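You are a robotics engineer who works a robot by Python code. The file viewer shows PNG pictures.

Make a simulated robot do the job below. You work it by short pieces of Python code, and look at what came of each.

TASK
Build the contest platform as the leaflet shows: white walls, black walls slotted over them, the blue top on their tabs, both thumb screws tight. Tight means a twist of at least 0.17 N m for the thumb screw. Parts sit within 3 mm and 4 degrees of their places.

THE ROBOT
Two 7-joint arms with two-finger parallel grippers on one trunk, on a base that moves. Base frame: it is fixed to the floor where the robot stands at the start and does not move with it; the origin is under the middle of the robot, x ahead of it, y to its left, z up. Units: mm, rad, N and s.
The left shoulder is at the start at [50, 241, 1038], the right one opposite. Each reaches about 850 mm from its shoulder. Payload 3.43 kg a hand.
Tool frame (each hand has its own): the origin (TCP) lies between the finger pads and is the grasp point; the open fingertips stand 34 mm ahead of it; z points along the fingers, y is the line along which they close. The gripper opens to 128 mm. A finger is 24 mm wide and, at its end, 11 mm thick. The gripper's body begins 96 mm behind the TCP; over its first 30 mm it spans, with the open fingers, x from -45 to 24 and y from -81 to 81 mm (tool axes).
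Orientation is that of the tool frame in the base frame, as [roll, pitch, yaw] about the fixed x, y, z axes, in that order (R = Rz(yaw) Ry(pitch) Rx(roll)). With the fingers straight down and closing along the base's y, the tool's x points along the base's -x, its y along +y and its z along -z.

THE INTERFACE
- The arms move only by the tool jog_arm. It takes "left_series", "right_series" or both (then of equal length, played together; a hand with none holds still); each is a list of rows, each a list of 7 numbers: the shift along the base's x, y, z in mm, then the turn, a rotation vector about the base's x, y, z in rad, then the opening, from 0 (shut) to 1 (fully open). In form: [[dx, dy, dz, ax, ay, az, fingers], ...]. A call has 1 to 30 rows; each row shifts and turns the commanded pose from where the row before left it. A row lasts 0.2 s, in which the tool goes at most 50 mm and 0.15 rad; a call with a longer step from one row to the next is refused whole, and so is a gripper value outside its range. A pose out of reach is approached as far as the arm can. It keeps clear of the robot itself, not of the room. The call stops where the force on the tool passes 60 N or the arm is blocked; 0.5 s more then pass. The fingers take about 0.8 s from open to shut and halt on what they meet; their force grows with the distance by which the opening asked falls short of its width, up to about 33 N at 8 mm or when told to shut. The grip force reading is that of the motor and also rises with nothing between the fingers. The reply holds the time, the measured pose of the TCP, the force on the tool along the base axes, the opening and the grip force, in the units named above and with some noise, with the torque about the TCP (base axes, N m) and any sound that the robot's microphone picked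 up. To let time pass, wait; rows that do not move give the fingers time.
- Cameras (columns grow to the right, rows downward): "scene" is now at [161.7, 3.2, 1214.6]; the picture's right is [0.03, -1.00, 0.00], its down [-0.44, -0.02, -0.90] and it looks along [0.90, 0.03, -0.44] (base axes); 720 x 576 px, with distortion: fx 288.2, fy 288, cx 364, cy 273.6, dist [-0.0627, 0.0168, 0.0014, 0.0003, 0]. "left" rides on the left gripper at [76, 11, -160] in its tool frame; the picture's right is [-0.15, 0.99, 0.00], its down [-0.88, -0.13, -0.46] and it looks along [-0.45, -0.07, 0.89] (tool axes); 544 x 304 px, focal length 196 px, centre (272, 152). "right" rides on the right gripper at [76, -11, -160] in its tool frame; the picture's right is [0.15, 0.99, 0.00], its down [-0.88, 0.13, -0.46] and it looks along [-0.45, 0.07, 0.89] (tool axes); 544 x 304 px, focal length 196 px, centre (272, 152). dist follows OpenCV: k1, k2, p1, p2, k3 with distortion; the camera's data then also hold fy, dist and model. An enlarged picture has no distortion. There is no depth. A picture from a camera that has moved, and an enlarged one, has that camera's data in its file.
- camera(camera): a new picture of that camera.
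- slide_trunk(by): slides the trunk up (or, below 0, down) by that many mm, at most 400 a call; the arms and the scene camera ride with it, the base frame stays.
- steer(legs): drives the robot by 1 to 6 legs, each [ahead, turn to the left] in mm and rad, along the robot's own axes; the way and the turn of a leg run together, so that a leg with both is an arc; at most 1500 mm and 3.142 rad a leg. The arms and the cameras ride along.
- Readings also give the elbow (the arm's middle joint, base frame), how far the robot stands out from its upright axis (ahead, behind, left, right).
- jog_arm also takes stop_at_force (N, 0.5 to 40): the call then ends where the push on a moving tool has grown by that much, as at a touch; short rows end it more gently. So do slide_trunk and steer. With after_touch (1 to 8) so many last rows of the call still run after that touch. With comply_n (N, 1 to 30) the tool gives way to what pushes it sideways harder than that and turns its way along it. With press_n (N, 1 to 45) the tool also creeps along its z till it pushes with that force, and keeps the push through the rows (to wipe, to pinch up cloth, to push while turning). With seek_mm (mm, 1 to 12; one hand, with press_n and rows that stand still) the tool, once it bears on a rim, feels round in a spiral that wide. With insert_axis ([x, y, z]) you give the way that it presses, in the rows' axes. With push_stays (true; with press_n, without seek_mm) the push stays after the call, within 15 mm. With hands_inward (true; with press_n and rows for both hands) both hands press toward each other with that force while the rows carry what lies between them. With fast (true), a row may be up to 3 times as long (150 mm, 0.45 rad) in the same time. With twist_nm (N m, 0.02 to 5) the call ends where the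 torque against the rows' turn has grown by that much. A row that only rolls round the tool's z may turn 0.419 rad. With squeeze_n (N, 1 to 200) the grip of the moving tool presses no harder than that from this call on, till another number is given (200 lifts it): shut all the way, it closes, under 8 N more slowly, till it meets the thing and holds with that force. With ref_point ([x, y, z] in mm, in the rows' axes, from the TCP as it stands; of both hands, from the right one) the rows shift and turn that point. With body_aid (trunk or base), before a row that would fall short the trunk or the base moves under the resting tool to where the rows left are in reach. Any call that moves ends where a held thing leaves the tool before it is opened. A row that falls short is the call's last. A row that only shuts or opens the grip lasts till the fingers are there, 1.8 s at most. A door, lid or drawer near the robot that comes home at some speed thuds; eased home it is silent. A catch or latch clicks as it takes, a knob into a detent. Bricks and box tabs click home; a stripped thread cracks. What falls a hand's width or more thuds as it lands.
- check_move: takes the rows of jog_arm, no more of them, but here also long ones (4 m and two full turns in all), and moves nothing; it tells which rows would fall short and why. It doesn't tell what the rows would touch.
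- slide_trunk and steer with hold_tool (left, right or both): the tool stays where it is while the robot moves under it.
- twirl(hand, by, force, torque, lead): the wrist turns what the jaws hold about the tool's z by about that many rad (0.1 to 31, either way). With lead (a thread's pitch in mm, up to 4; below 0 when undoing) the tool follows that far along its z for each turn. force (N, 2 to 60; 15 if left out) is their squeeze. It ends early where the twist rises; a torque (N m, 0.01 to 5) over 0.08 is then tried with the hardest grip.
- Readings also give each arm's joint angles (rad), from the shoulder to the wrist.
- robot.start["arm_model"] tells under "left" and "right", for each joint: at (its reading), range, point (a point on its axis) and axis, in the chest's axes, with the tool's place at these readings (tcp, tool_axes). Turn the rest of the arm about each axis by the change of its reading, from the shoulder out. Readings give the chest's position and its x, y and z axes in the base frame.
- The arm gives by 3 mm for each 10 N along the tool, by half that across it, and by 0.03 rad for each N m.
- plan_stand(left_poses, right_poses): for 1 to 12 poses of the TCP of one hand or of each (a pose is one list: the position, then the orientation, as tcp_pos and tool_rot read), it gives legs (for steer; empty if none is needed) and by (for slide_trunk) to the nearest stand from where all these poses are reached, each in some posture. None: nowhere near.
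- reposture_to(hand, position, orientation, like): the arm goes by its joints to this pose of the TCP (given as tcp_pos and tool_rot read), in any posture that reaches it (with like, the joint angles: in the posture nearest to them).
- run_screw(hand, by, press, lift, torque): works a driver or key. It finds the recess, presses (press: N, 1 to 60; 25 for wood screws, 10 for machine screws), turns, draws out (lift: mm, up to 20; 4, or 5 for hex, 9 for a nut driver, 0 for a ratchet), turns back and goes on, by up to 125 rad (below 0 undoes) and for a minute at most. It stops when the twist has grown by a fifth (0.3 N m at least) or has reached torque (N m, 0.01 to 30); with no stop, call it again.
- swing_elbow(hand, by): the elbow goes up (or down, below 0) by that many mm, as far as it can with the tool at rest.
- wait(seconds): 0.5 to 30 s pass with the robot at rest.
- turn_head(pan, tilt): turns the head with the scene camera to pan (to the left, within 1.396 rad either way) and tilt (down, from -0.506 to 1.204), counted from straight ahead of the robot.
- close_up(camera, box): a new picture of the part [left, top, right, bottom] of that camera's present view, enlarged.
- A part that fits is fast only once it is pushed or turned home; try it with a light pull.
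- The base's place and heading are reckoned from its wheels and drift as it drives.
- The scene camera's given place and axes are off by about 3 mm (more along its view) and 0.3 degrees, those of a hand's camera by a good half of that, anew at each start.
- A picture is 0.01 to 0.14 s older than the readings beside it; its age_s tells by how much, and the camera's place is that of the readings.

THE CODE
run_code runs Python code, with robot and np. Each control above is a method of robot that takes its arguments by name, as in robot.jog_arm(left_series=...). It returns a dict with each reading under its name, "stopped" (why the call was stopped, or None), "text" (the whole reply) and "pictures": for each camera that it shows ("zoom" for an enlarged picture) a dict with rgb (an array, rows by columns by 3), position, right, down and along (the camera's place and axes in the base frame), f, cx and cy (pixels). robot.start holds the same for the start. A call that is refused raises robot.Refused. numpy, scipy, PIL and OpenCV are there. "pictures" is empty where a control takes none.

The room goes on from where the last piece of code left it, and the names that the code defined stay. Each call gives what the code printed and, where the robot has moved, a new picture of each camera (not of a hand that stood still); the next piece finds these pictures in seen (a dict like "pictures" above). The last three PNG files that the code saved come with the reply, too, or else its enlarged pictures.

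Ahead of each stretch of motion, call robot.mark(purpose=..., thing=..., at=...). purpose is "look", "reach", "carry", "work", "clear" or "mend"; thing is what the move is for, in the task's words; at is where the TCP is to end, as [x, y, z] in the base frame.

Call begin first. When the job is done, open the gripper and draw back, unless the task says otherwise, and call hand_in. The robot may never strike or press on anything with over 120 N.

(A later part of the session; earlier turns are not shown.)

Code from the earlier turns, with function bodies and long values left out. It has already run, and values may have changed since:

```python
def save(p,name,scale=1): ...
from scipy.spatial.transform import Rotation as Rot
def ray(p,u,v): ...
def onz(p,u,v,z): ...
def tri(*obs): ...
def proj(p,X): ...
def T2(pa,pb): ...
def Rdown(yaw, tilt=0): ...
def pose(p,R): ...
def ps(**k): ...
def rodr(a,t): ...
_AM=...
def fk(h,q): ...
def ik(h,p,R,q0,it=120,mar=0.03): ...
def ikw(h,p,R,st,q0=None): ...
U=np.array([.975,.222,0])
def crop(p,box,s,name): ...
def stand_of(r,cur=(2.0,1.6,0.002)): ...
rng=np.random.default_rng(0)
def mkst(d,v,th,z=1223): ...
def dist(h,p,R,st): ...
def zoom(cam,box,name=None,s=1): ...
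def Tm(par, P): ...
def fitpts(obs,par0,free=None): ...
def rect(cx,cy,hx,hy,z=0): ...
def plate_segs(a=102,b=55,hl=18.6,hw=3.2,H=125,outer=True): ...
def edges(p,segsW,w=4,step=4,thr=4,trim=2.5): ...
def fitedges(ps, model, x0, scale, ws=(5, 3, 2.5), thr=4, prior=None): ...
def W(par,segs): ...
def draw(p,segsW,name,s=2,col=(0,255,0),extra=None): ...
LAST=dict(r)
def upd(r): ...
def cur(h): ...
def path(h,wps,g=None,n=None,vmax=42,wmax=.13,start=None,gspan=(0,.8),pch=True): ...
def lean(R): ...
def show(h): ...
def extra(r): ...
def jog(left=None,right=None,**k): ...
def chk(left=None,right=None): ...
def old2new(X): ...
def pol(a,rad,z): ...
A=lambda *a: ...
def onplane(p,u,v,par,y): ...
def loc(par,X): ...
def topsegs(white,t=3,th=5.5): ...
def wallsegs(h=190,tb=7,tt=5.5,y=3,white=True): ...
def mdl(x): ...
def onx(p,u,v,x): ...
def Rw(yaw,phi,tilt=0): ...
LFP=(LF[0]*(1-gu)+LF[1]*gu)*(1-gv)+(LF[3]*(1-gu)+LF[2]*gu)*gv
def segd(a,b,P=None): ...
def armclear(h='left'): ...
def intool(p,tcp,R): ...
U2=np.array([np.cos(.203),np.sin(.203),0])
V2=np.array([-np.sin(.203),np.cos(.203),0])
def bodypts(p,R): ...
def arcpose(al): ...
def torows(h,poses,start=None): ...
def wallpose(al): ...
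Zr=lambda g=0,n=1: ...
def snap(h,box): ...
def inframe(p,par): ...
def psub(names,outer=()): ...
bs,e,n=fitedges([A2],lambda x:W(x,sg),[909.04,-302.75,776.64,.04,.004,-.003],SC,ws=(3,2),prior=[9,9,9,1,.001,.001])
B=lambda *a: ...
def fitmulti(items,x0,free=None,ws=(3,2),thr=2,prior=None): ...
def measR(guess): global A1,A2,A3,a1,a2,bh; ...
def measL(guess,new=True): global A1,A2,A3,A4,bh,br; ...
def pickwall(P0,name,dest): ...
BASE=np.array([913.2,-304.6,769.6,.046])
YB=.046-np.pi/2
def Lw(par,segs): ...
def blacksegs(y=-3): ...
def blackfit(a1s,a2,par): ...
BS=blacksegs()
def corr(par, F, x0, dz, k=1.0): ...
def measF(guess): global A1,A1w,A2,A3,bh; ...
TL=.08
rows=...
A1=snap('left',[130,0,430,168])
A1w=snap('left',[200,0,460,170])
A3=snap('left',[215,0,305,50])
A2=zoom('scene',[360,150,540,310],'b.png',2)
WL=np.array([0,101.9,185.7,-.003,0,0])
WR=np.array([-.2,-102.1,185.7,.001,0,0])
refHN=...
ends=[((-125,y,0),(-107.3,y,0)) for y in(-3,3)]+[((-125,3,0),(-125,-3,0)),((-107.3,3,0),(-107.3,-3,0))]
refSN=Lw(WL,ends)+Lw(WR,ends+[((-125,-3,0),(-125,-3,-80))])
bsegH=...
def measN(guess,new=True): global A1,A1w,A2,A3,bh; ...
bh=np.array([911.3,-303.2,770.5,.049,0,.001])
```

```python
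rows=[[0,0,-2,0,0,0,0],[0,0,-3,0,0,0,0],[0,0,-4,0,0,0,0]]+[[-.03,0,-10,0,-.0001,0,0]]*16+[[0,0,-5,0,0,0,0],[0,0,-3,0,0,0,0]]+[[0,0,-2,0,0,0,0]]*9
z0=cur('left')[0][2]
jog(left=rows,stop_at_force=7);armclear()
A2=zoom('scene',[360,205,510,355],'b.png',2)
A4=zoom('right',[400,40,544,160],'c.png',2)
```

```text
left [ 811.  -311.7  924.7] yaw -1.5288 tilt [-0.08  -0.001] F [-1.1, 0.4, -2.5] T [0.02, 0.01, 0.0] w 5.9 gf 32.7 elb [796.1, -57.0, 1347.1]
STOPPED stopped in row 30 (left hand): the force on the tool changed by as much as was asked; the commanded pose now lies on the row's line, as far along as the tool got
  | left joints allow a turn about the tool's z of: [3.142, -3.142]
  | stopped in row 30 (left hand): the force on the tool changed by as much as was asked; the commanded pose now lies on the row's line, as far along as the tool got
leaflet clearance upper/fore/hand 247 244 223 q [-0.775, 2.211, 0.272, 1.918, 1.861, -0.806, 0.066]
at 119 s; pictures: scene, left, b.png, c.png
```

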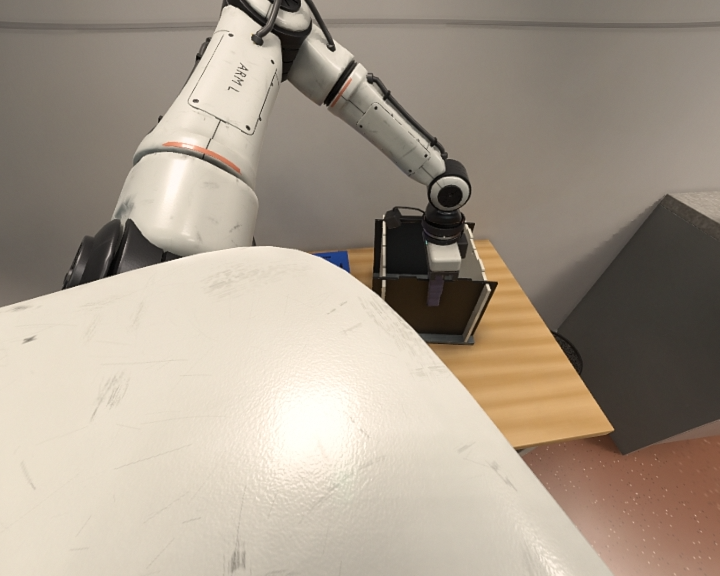

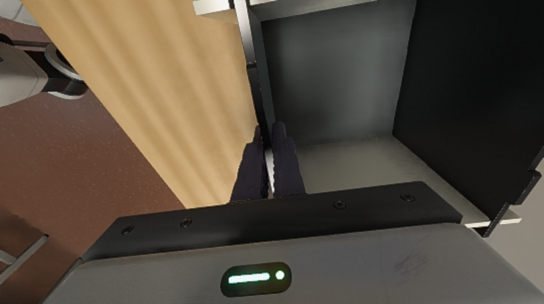

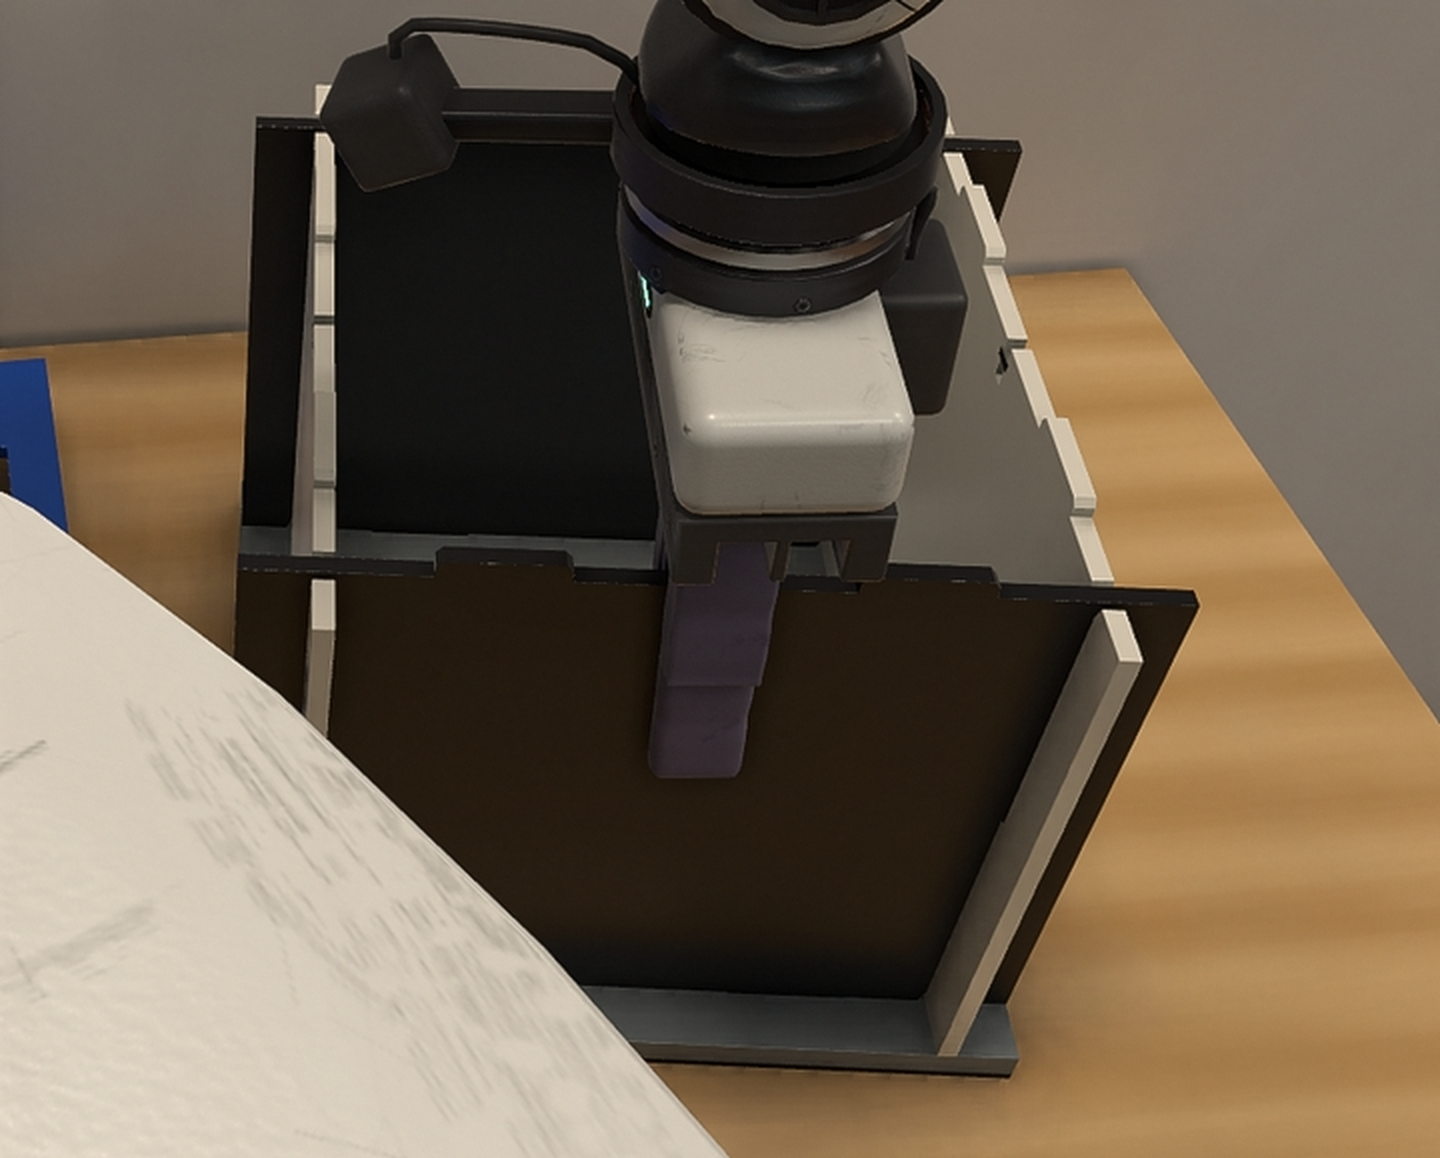

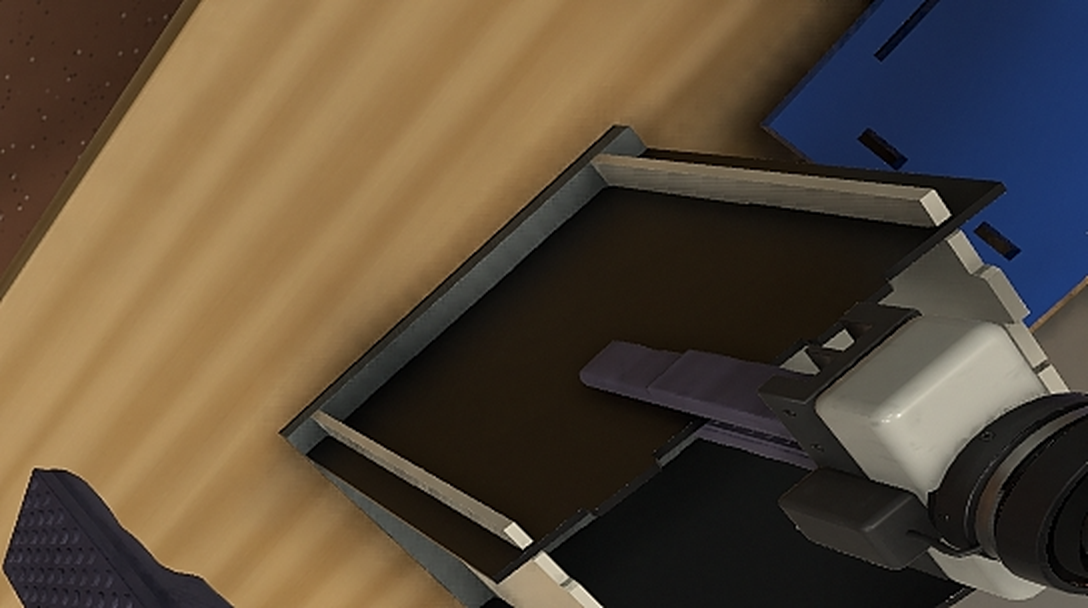

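```python
p0=cur('left')[0]
robot.mark(purpose='clear',thing='second black wall',at=[float(v) for v in p0+[0,0,150]])
jog(left=Zr(34/128,2))
rows=path('left',[(p0+[0,0,150],Rdown(YB,TL))],vmax=42,g=1,gspan=(.3,1))
jog(left=rows)
def mk2(u,v,th,z=1223):
    c=u*U2+v*V2;return (c[0],c[1],.203+th,z)
stb=mk2(333,-250,0)
BL=np.array([923.5,1.7,795.7,.212])
def ikbest(h,p,R,st_,n=25,near=None):
    out=[]
    for i in range(n):
        q0=_AM[h]['at']+rng.normal(0,.6,7) if near is None else near+rng.normal(0,.4,7)
        q,e,el=ikw(h,p,R,st_,q0)
        if e<2e-3:out.append(np.r_[q,el])
    return np.array(sorted(out,key=lambda s:-s[-1]))
for h,sg_ in(('left',1),('right',-1)):
    for P,z in((BL,1120),(BL,810),(BASE,1010)):
        p=Tm(P,[0,sg_*137.5,0]);p[2]=z;R=Rdown(P[3]+sg_*np.pi/2)
        s_=ikbest(h,p,R,stb);print(h,p,round(dist(h,p,R,stb)),len(s_));print(s_[[0,len(s_)//2]] if len(s_) else None)
```

```text
left [ 811.1 -311.8  924.8] yaw -1.5288 tilt [-0.08  -0.001] F [0.5, 0.4, -0.3] T [0.04, 0.01, -0.02] w 33.8 gf 0.1 elb [796.1, -57.0, 1347.1]
  | left_mean force: [-0.04, 0.38, -0.38]
  | right_mean force: [0.06, 0.3, 0.14]
  | left joints allow a turn about the tool's z of: [3.142, -3.142]
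left [ 810.4 -310.9 1074.4] yaw -1.5215 tilt [-0.083 -0.006] F [-0.4, -0.1, -0.7] T [0.01, 0.03, -0.02] w 127.6 gf 0.0 elb [768.3, -1.8, 1388.1]
  | left joints allow a turn about the tool's z of: [2.967, -3.316]
left [ 894.568  136.122 1120.   ] 539 23
[[   2.167    0.361   -2.276    1.118    2.272   -1.454    2.091  604.371  212.511 1378.124]
 [   1.871    0.475   -1.668    1.116    1.793   -1.725    2.225  618.873  245.089 1305.528]]
left [894.568 136.122 810.   ] 551 24
[[   1.629    0.26    -2.461    1.028    2.178   -0.893    2.1    660.344  195.794 1225.233]
 [   1.327    0.428   -1.745    1.026    1.518   -1.222    2.206  629.647  233.675 1149.636]]
left [ 906.877 -167.245 1010.   ] 580 23
[[   1.947   -0.371   -2.354    0.772    2.513   -1.288    2.262  665.87    -0.39  1314.106]
 [   1.824   -0.289   -2.034    0.771    2.132   -1.396    2.365  677.344   22.646 1287.662]]
right [ 952.432 -132.722 1120.   ] 566 23
[[   2.195   -0.052   -2.516    0.908   -0.474    1.397   -1.056  723.353 -324.272 1390.524]
 [   1.961    0.12    -1.887    0.908   -1.105    1.61    -0.845  761.004 -363.548 1335.228]]
right [ 952.432 -132.722  810.   ] 578 24
[[   1.525   -0.018   -2.335    0.799   -1.014    1.016   -0.907  772.51  -322.013 1194.991]
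 [   1.379    0.072   -1.913    0.799   -1.46     1.183   -0.842  772.244 -346.214 1157.263]]
right [ 919.523 -441.955 1010.   ] 448 24
[[   2.122   -0.344    2.263    1.63     1.024    1.119   -2.386  710.45  -263.332 1367.602]
 [   1.764    1.081   -1.757    1.63    -1.482    1.549   -0.874  685.145 -630.223 1250.644]]
at 122 s; pictures: scene, left
```

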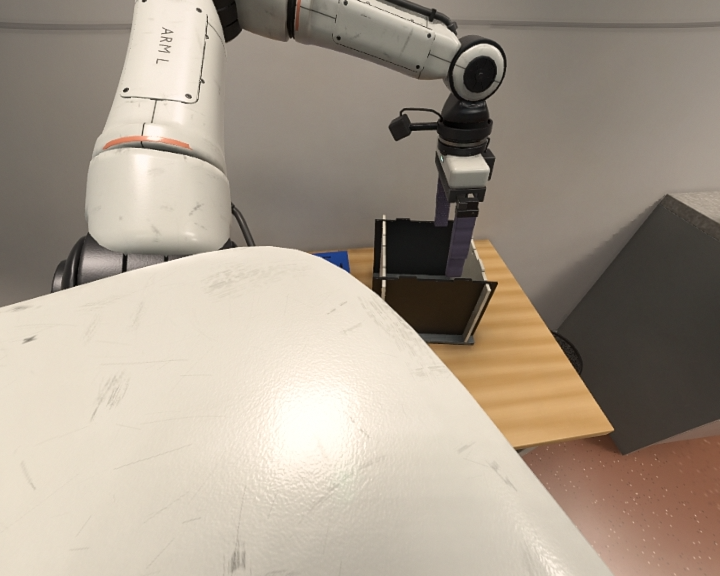

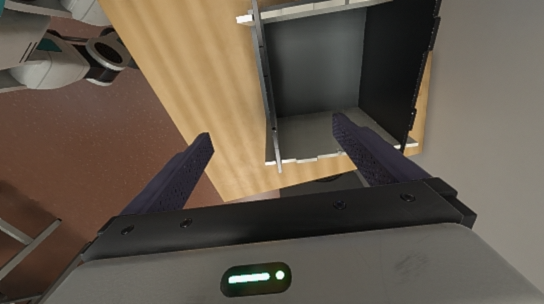

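```python
def curst():
    a=np.array(LAST['chest axes']);c=LAST['chest position'];return (c[0],c[1],np.arctan2(a[0,1],a[0,0]),c[2])
def rebase(p,R,s_from,s_to):
    Q=Rot.from_euler('z',s_to[2]-s_from[2]);return Q.apply(np.array(p)-[s_from[0],s_from[1],0])+[s_to[0],s_to[1],0],Q*R
p,R=rebase([880,135,1120],Rdown(.212+np.pi/2),stb,curst());print(p,lean(R))
robot.mark(purpose='reach',thing='blue top',at=[894.6,136.1,810.])
r=upd(robot.reposture_to(hand='left',position=[float(v) for v in p],orientation=[float(v) for v in R.as_euler('xyz')],like=[2.12,.42,-2.1,1.2,2.17,-1.48,2.12]));show('left');extra(r);armclear()
```

```text
[ 747.672 -511.313 1120.   ] (np.float64(0.5696239688625011), array([0., 0.]))
left [ 748.5 -510.9 1121.4] yaw 0.5686 tilt [0.002 0.002] F [-0.5, -0.3, 0.2] T [-0.03, 0.0, -0.01] w 127.6 gf 0.0 elb [749.4, -210.0, 1358.9]
leaflet clearance upper/fore/hand 256 349 412 q [2.098, 0.463, -2.068, 1.208, 2.093, -1.529, 2.192]
at 127 s; pictures: scene, left
```

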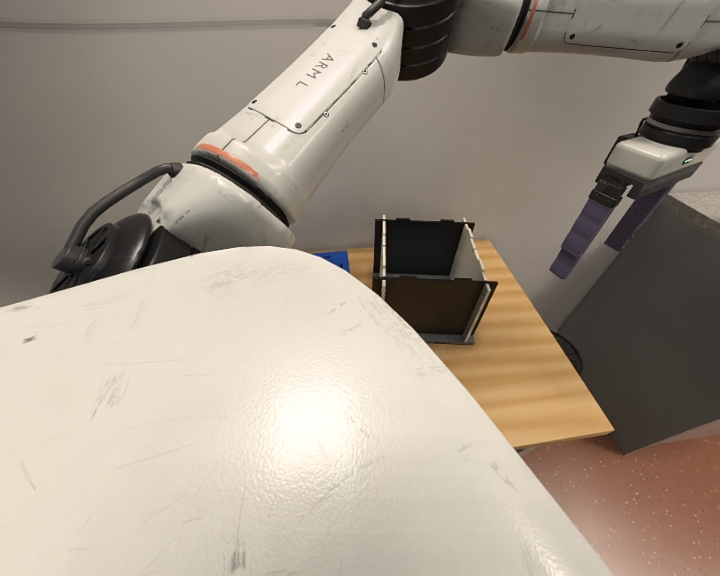

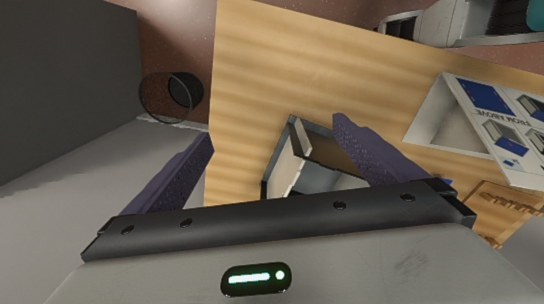

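```python
s=seen['scene']
E=[onz(s,612,430.5,765),onz(s,520,445,765)];print([(e@U2,e@V2) for e in E])
c=np.array(LAST['chest position']);print(c@U2,c@V2)
legs=[[20,.58],[76,.61]]
x,y,h=stand_of({'legs':legs},(c[0],c[1],-1.0102));print(np.array([x,y,0])@U2,np.array([x,y,0])@V2,h)
r=upd(robot.steer(legs=legs));extra(r)
r=upd(robot.turn_head(pan=-.15,tilt=0.85));print(r['robot x, y, heading'],r['chest position'],r['stands out']);show('left');show('right')
```

```text
[(np.float64(461.9302731874415), np.float64(-788.0903996725481)), (np.float64(463.2577384571112), np.float64(-590.4031034319503))]
243.52521242879013 -202.24974885401625
326.2554122042491 -242.09759079768853 0.17979999999999996
[366.1, -170.0, 0.223] [366.0, -169.3, 1223.6] [637.0, 280.0, 438.0, 437.0]
left [ 864.3  150.3 1120.1] yaw 1.8046 tilt [-0.001  0.   ] F [-0.5, -0.8, -0.8] T [0.03, 0.01, 0.02] w 127.6 gf 0.0 elb [580.7, 249.2, 1360.7]
right [ 806.3 -207.  1264.4] yaw 0.2206 tilt [-0.    -0.001] F [-0.8, 0.1, 0.5] T [-0.02, 0.0, 0.0] w 128.1 gf 0.0 elb [735.9, -465.1, 1367.2]
at 133 s; pictures: scene, right, left
```

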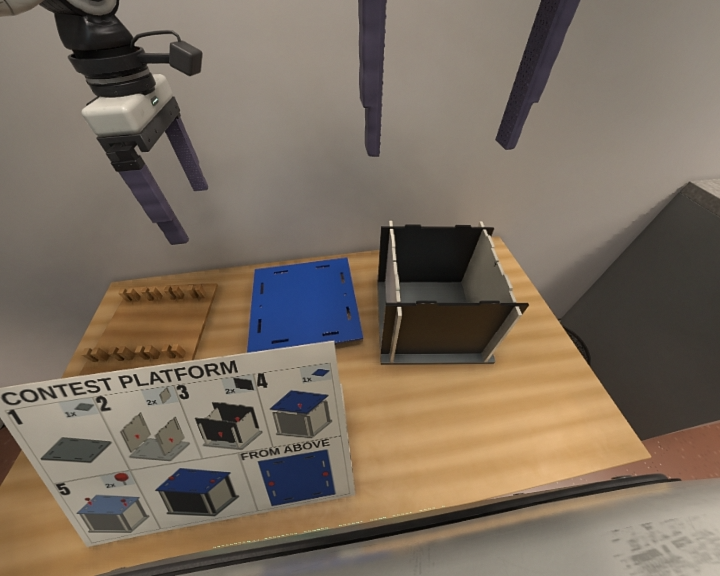

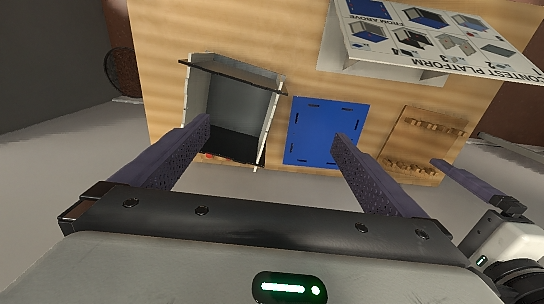

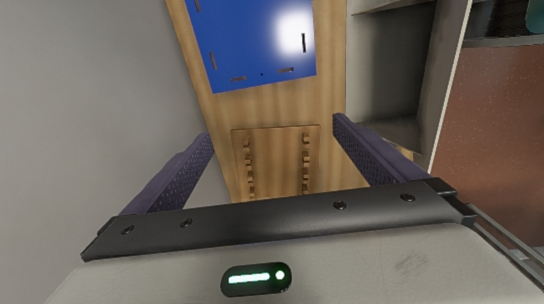

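```python
S6=seen;s=S6['scene']
sb=zoom('scene',[235,250,375,362]);sx=zoom('scene',[360,210,545,370]);lb=zoom('left',[170,0,345,98]);rb=zoom('right',[250,85,410,175]);rx=zoom('right',[130,45,340,180])
par,e=fitpts([(s,[(125,125,0),(125,-125,0),(-125,-125,0)],[(255,267.5),(347,258),(362,338)])],[920,15,800,.23]);print(par,e)
BSEG=plate_segs(hw=3.4,hl=18.7)
for nm,p in(('scene',sb),('left',lb),('right',rb)):
    g=par.copy()
    if nm!='scene':g[:3]+=[3,-1,-5]
    x,e,n=fitmulti([(p,BSEG)],g,ws=(9,6,4,2),thr=4);print(nm,x,e,n)
    if nm=='scene':bl_s=x
    if nm=='left':bl_l=x;draw(p,W(x,BSEG),'a.png',2)
    if nm=='right':bl_r=x
def boxtop():
    return Lw([0,102,0,0],topsegs(1))+Lw([0,-102,0,0],topsegs(1))+Lw([102,0,0,np.pi/2],topsegs(0))+Lw([-102,0,0,np.pi/2],topsegs(0))
BOX=boxtop()
par,e=fitpts([(s,[(125,102,0),(125,-102,0),(-125,102,0),(-125,-102,0),(-125,125,-186),(-125,-125,-186)],[(390,222),(482,223),(399.5,317),(521,314),(381,361),(495,360)])],[910,-290,960,.06]);print(par,e)
bx_s,e,n=fitmulti([(sx,BOX+[((-125,125,-186),(-125,-125,-186))])],list(par)+[0,0],ws=(6,4,2),thr=4);print('box scene',bx_s,e,n)
bx_r,e,n=fitmulti([(rx,BOX)],bx_s[:4]+[3,-1,-5,.004],ws=(6,4,2),thr=4);print('box right',bx_r,e,n)
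draw(sx,W(bx_s,BOX),'b.png',2);draw(rx,W(bx_r,BOX),'c.png',2,extra=W(bl_r,BSEG))
print('table edge',[onz(s,u,v,765)@U for u,v in((651,458),(215,548))])
```

```text
[914.197  28.303 801.927   0.232] 0.47436955489317856
scene [911.909  25.954 802.56    0.248] 0.271 687
left [917.792  25.315 793.983   0.257] 0.088 354
right [914.852  21.971 799.122   0.256] 0.105 344
[ 914.701 -283.995  958.376    0.072] 1.1448197762368695
box scene [ 911.491 -283.156  962.171    0.072    0.002   -0.003] 0.142 755
box right [ 916.133 -285.935  960.805    0.078] 0.106 339
table edge [np.float64(463.30195822953215), np.float64(463.8918451931048)]
at 133 s; pictures: a.png, b.png, c.png
```

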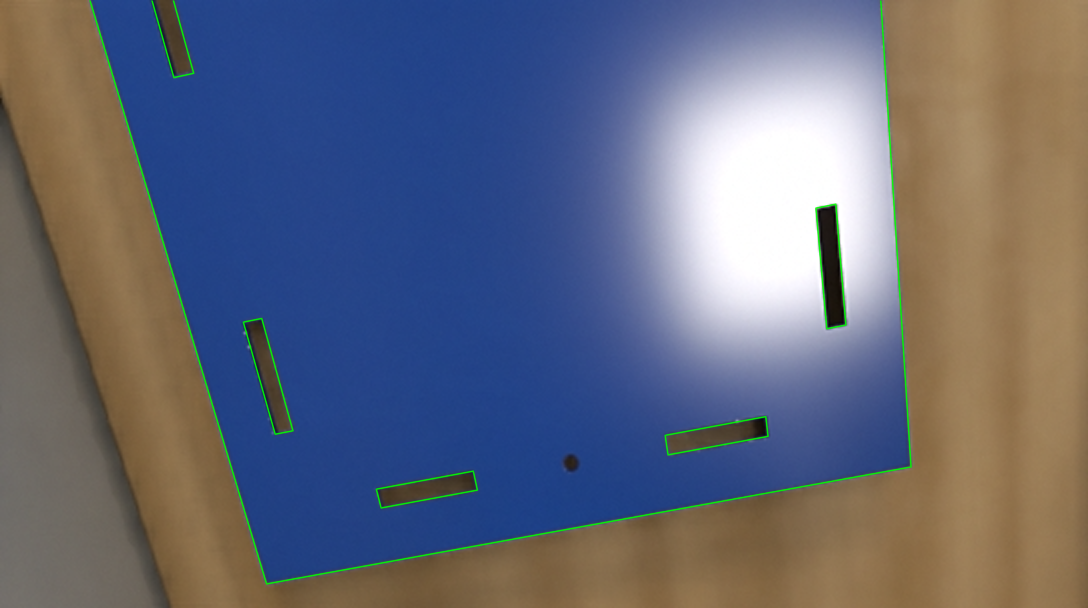

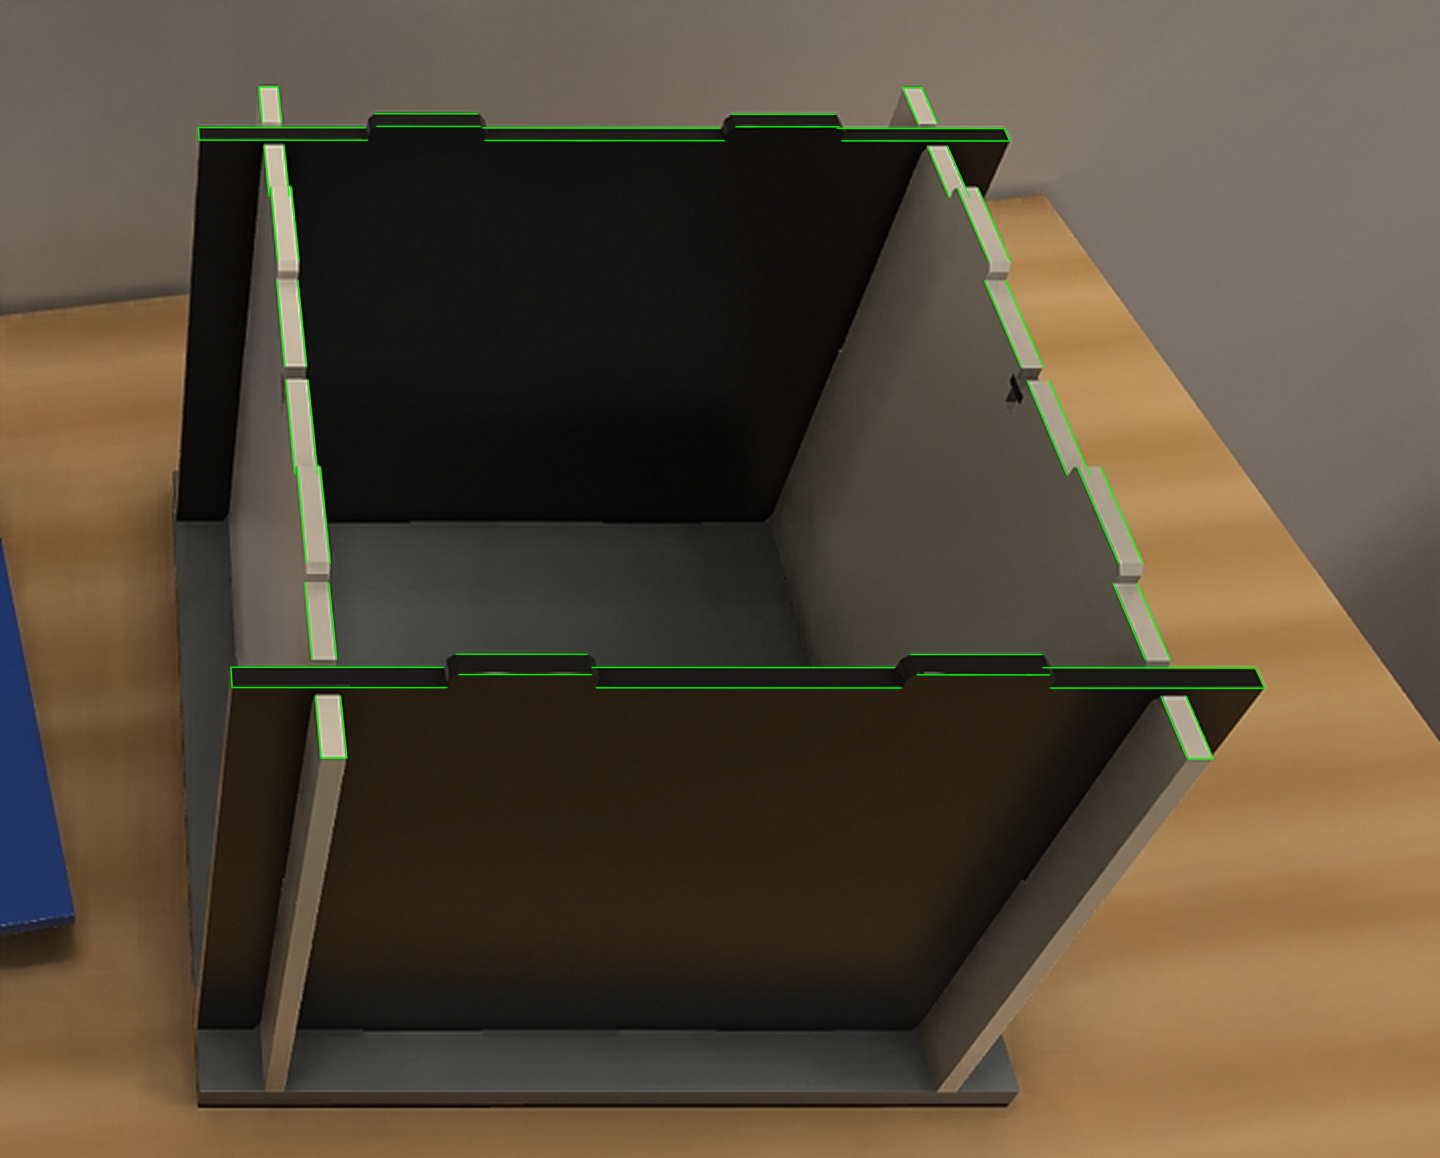

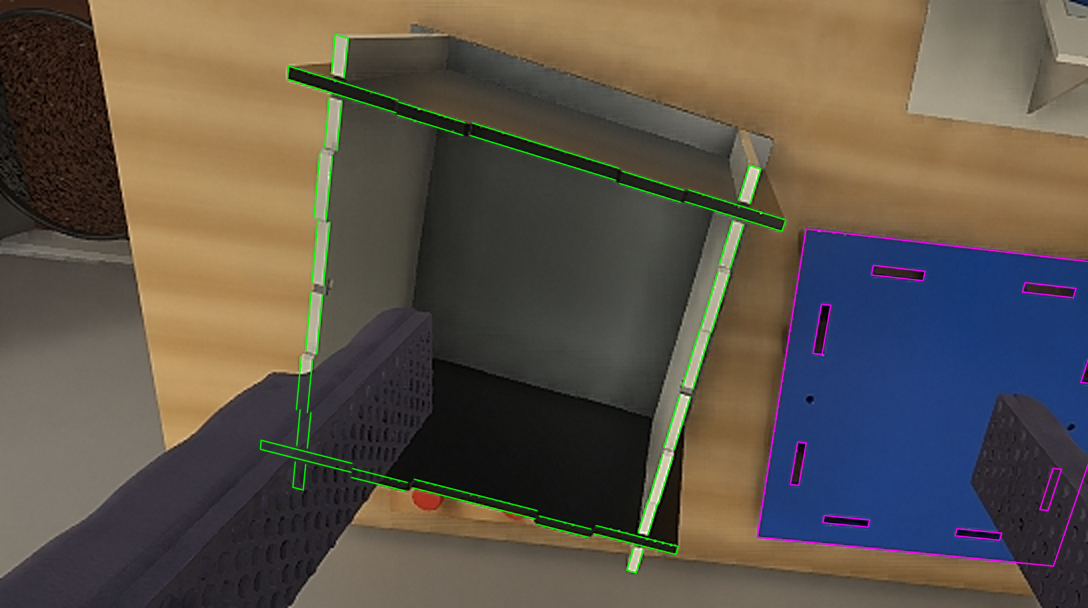

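```python
def s2s3(X):
    X=np.array(X,float);return Rot.from_euler('z',.031).apply(X-[912.5,-304.8,0])+[915.5,-285,0]
LFP=s2s3(LFP)
BL=np.array([916.5,23.5,796,.256]);BX=np.array([915.5,-285,956.5,.078])
def bp(P,y,z,x=0):
    p=Tm(P,[x,y,0]);p[2]=z;return p
RL=Rdown(BL[3]+np.pi/2);RR=Rdown(BL[3]-np.pi/2)
def both(wl,wr,**k):
    n=max(len(path('left',wl,**k)),len(path('right',wr,**k)))
    return path('left',wl,n=n,**k),path('right',wr,n=n,**k)
l,r_=both([(bp(BL,146,1000),RL)],[(bp(BL,-143,1090),RR),(bp(BL,-143,1000),RR)],vmax=40)
print(len(l))
if 'every row' in chk(l,r_):
    robot.mark(purpose='reach',thing='blue top (both hands)',at=[float(v) for v in bp(BL,-138,810)])
    jog(l,r_);armclear();armclear('right')
    for h in('left','right'):
        p=snap(h,[130,0,410,150]);x,e,n=fitmulti([(p,BSEG)],BL,ws=(8,5,3,2),thr=4);print(h,x,e,n,'tcp in blue',loc(x,p['tcp']));draw(p,W(x,BSEG),h+'.png',2,extra=W(BX,BOX))
```

```text
17
every row is in reach
left [880.2 164.8 999.6] yaw 1.8206 tilt [-0.     0.002] F [0.6, 0.7, -0.5] T [0.0, 0.0, 0.0] w 127.6 gf 0.1 elb [604.3, 255.8, 1302.7]
right [ 952.1 -115.5 1000. ] yaw -1.3156 tilt [ 0.002 -0.004] F [0.1, -0.4, -0.2] T [0.05, 0.02, 0.0] w 128.1 gf 0.0 elb [768.4, -350.9, 1287.1]
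  | left joints allow a turn about the tool's z of: [5.236, -0.873]
  | right joints allow a turn about the tool's z of: [4.014, -2.094]
leaflet clearance upper/fore/hand 264 265 248 q [1.895, 0.466, -2.133, 1.206, 2.002, -1.311, 2.203]
leaflet clearance upper/fore/hand 356 316 264 q [1.801, 0.133, -2.012, 0.976, -1.147, 1.372, -0.855]
left [916.269  25.61  794.093   0.258] 0.068 256 tcp in blue [  0.613 143.786 205.507]
right [916.416  22.384 797.542   0.254] 0.101 258 tcp in blue [  -0.104 -142.427  202.458]
at 137 s; pictures: scene, right, left, left.png, right.png
```

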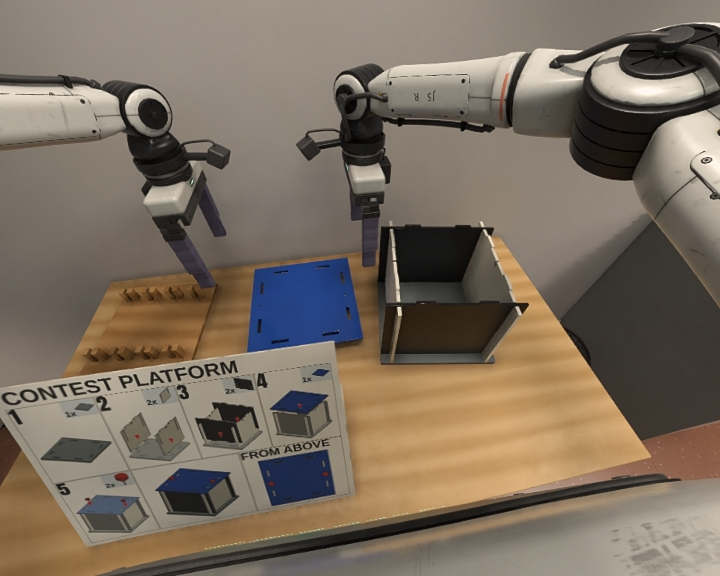

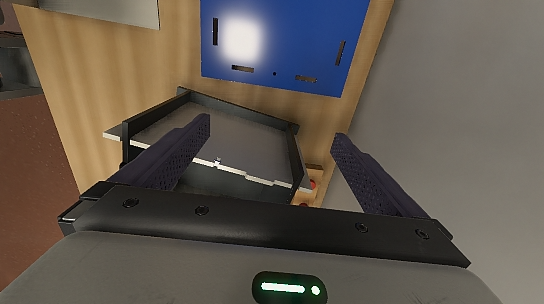

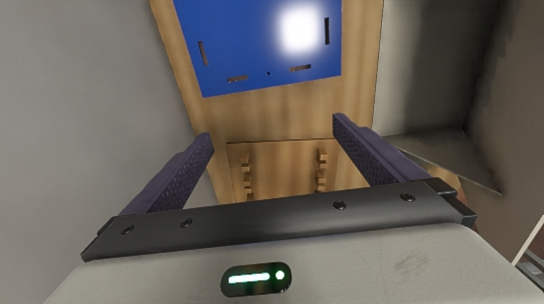

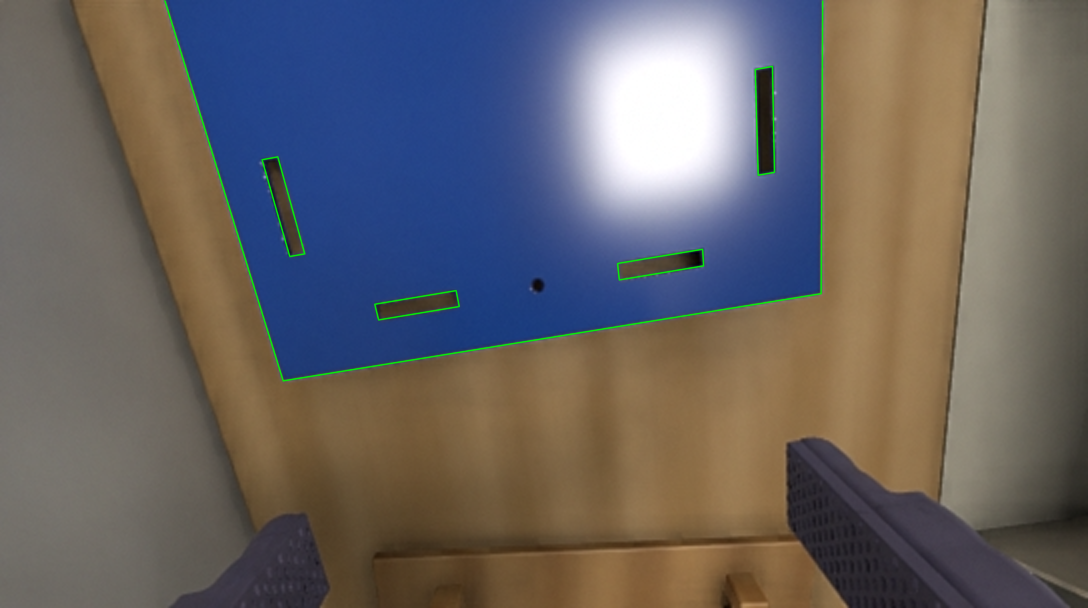

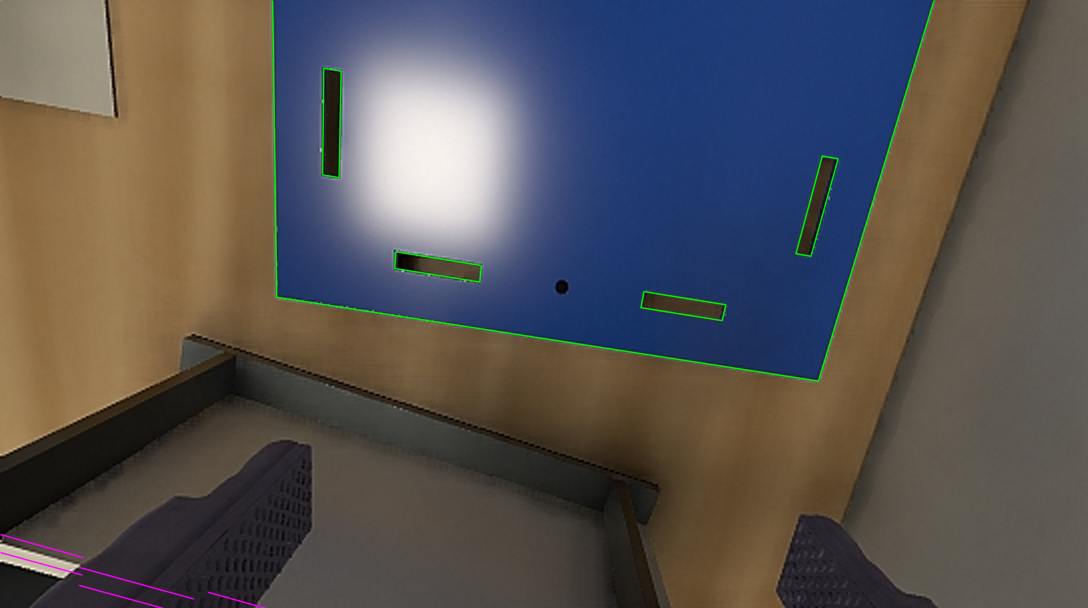

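```python
BL=np.array([916.3,24,796,.256])
l,r_=both([(bp(BL,144,870),RL)],[(bp(BL,-142,870),RR)],vmax=36)
l2=[[0,0,-5,0,0,0,1]]*11+[[0,0,-3,0,0,0,1],[0,0,-2,0,0,0,1]]
if 'every row' in chk(l+l2,r_+l2):
    jog(l,r_);armclear()
    print(loc(BX,cur('right')[0]),loc(BL,cur('right')[0]),loc(BL,cur('left')[0]))
    if loc(BX,cur('right')[0])[1]>163 and LAST['left_elbow'][2]>1180:
        jog(l2,l2,stop_at_force=5);armclear()
    for h in('left','right'):
        p=snap(h,[60,0,480,200]);x,e,n=fitmulti([(p,BSEG)],BL,ws=(8,5,3,2),thr=4);print(h,x,e,n,'tcp in blue',loc(x,p['tcp']))
    zoom('scene',[215,225,395,369],'a.png',2)
```

```text
every row is in reach
left [879.8 163.4 870.7] yaw 1.8316 tilt [-0.001  0.003] F [0.1, -0.6, 0.0] T [0.04, -0.02, -0.03] w 127.6 gf 0.0 elb [622.2, 242.3, 1236.8]
right [ 950.8 -113.2  869.9] yaw -1.3116 tilt [-0.001  0.001] F [0.4, -0.3, 0.2] T [-0.01, -0.01, 0.02] w 128.1 gf 0.0 elb [772.7, -330.5, 1211.3]
  | left joints allow a turn about the tool's z of: [5.236, -0.873]
  | right joints allow a turn about the tool's z of: [4.014, -2.094]
leaflet clearance upper/fore/hand 208 190 248 q [1.653, 0.414, -2.178, 1.122, 1.918, -1.1, 2.211]
[ 48.579 168.527 -86.6  ] [  -1.365 -141.465   73.9  ] [ -0.013 144.099  74.7  ]
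left [881.1 162.7 810.2] yaw 1.8316 tilt [-0.001  0.003] F [0.2, -0.7, 0.2] T [0.03, 0.0, 0.0] w 127.6 gf 0.2 elb [626.2, 236.7, 1190.3]
right [ 952.5 -113.9  810.5] yaw -1.3116 tilt [-0.001  0.001] F [0.1, -0.4, -0.5] T [0.02, -0.01, 0.0] w 128.1 gf 0.0 elb [765.9, -312.6, 1173.7]
  | left joints allow a turn about the tool's z of: [5.061, -0.873]
  | right joints allow a turn about the tool's z of: [4.014, -1.92]
leaflet clearance upper/fore/hand 163 147 249 q [1.491, 0.377, -2.115, 1.002, 1.84, -1.054, 2.183]
left [917.638  24.247 794.308   0.259] 0.116 296 tcp in blue [  0.121 143.193  15.892]
right [915.157  23.592 798.603   0.254] 0.117 299 tcp in blue [   1.618 -142.464   11.897]
at 142 s; pictures: scene, right, left, a.png
```

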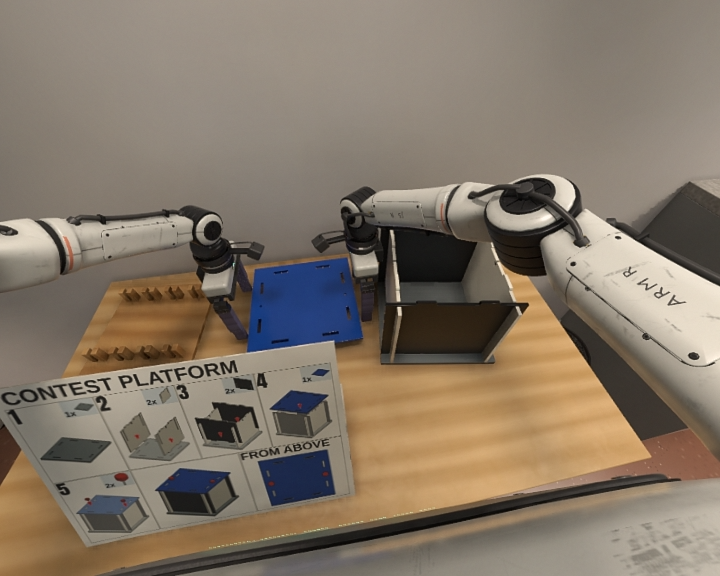

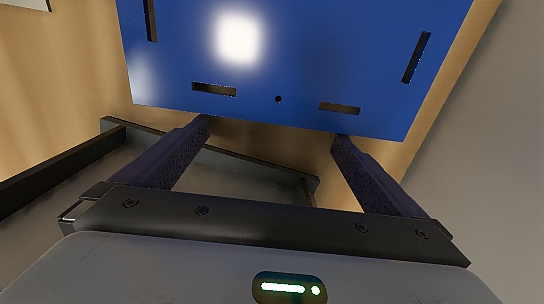

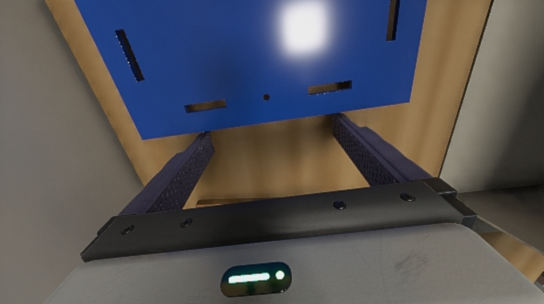

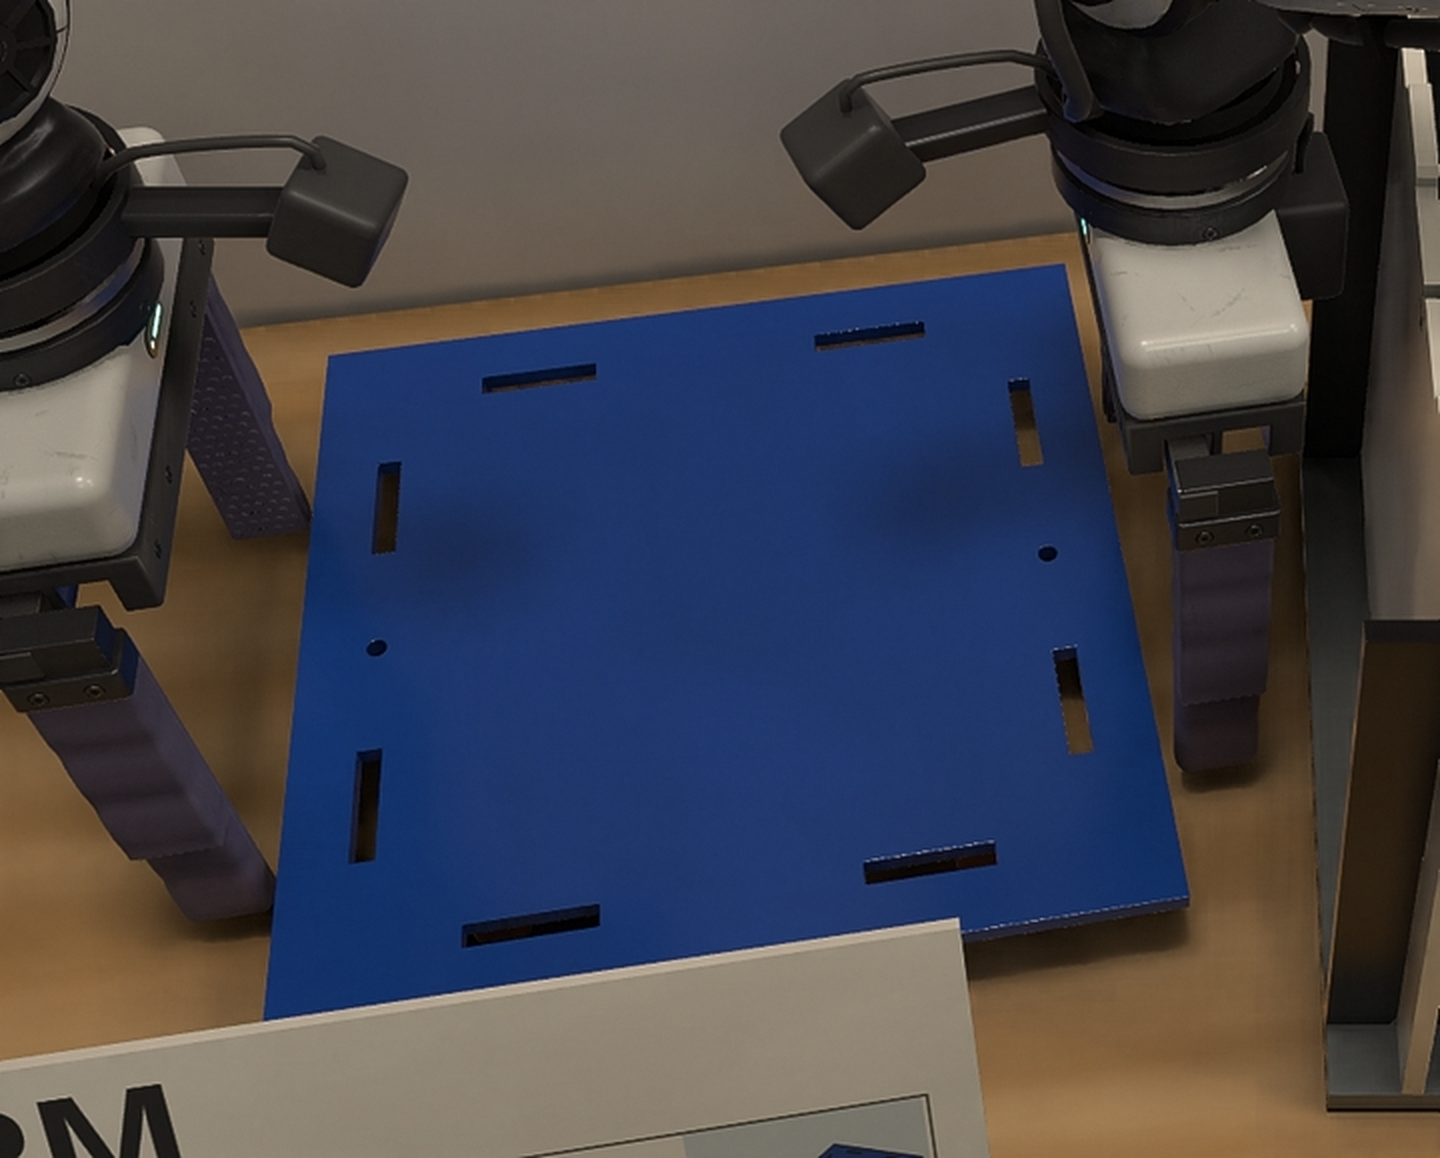

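```python
Rl=Rot.from_euler('z',BL[3]);ex=Rl.apply([1,0,0]);ey=Rl.apply([0,1,0])
robot.mark(purpose='reach',thing='blue top (squeeze between both hands)',at=[float(v) for v in bp(BL,-137.5,810)])
jog([list(-ey*2.2)+list(-ex*.01)+[1]]*2,[list(ey*2)+list(ex*.01)+[1]]*2)
def mid(): return (cur('left')[0]+cur('right')[0])/2+[0,0,-17]
def carry(rows,press=18,**k):
    return jog(rows,rows,hands_inward=True,press_n=press,ref_point=[float(v) for v in mid()-cur('right')[0]],**k)
carry(Zr(1,6))
print(np.linalg.norm(cur('left')[0]-cur('right')[0]))
def bluefit(g):
    out={}
    for h in('left','right'):
        p=snap(h,[60,0,480,200]);x,e,n=fitmulti([(p,BSEG)],g[h],ws=(8,5,3,2),thr=4);print(h,x,e,n,'tcp in blue',loc(x,p['tcp']));out[h]=x
    return out
bf=bluefit({'left':[917.6,24.2,794.3,.259,0,0],'right':[915.2,23.6,798.6,.254,0,0]})
```

```text
left [879.2 158.3 810.2] yaw 1.8317 tilt [-0.018 -0.011] F [0.4, -1.1, 0.1] T [-0.02, 0.03, 0.0] w 127.6 gf 0.2 elb [623.8, 237.0, 1190.7]
right [ 951.  -108.7  810.1] yaw -1.3145 tilt [0.014 0.009] F [0.0, 0.5, 0.7] T [-0.01, -0.01, -0.03] w 128.1 gf 0.1 elb [762.3, -309.9, 1171.5]
  | left joints allow a turn about the tool's z of: [5.061, -0.873]
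  | right joints allow a turn about the tool's z of: [4.014, -1.92]
left [883.3 157.6 809.9] yaw 1.8296 tilt [ 0.005 -0.003] F [-4.8, 17.1, 2.8] T [0.26, -0.06, -0.19] w 127.7 gf 0.0 elb [629.5, 231.1, 1188.3]
right [ 952.7 -107.   809.9] yaw -1.3126 tilt [-0.009  0.002] F [4.5, -16.8, 1.0] T [-0.23, -0.04, 0.26] w 128.1 gf 0.0 elb [758.5, -303.4, 1169.3]
  | left_mean force: [-3.71, 11.99, 1.77]
  | right_mean force: [2.75, -12.35, 0.59]
  | left joints allow a turn about the tool's z of: [5.236, -0.873]
  | right joints allow a turn about the tool's z of: [4.014, -1.92]
273.549849204857
left [918.289  25.399 795.144   0.263  -0.002  -0.003] 0.138 304 tcp in blue [  0.619 136.751  14.756]
right [916.717  23.001 797.408   0.259  -0.     -0.   ] 0.105 305 tcp in blue [   1.473 -134.881   12.492]
at 144 s; pictures: scene, right, left, 417_zoom.png, 418_zoom.png
```

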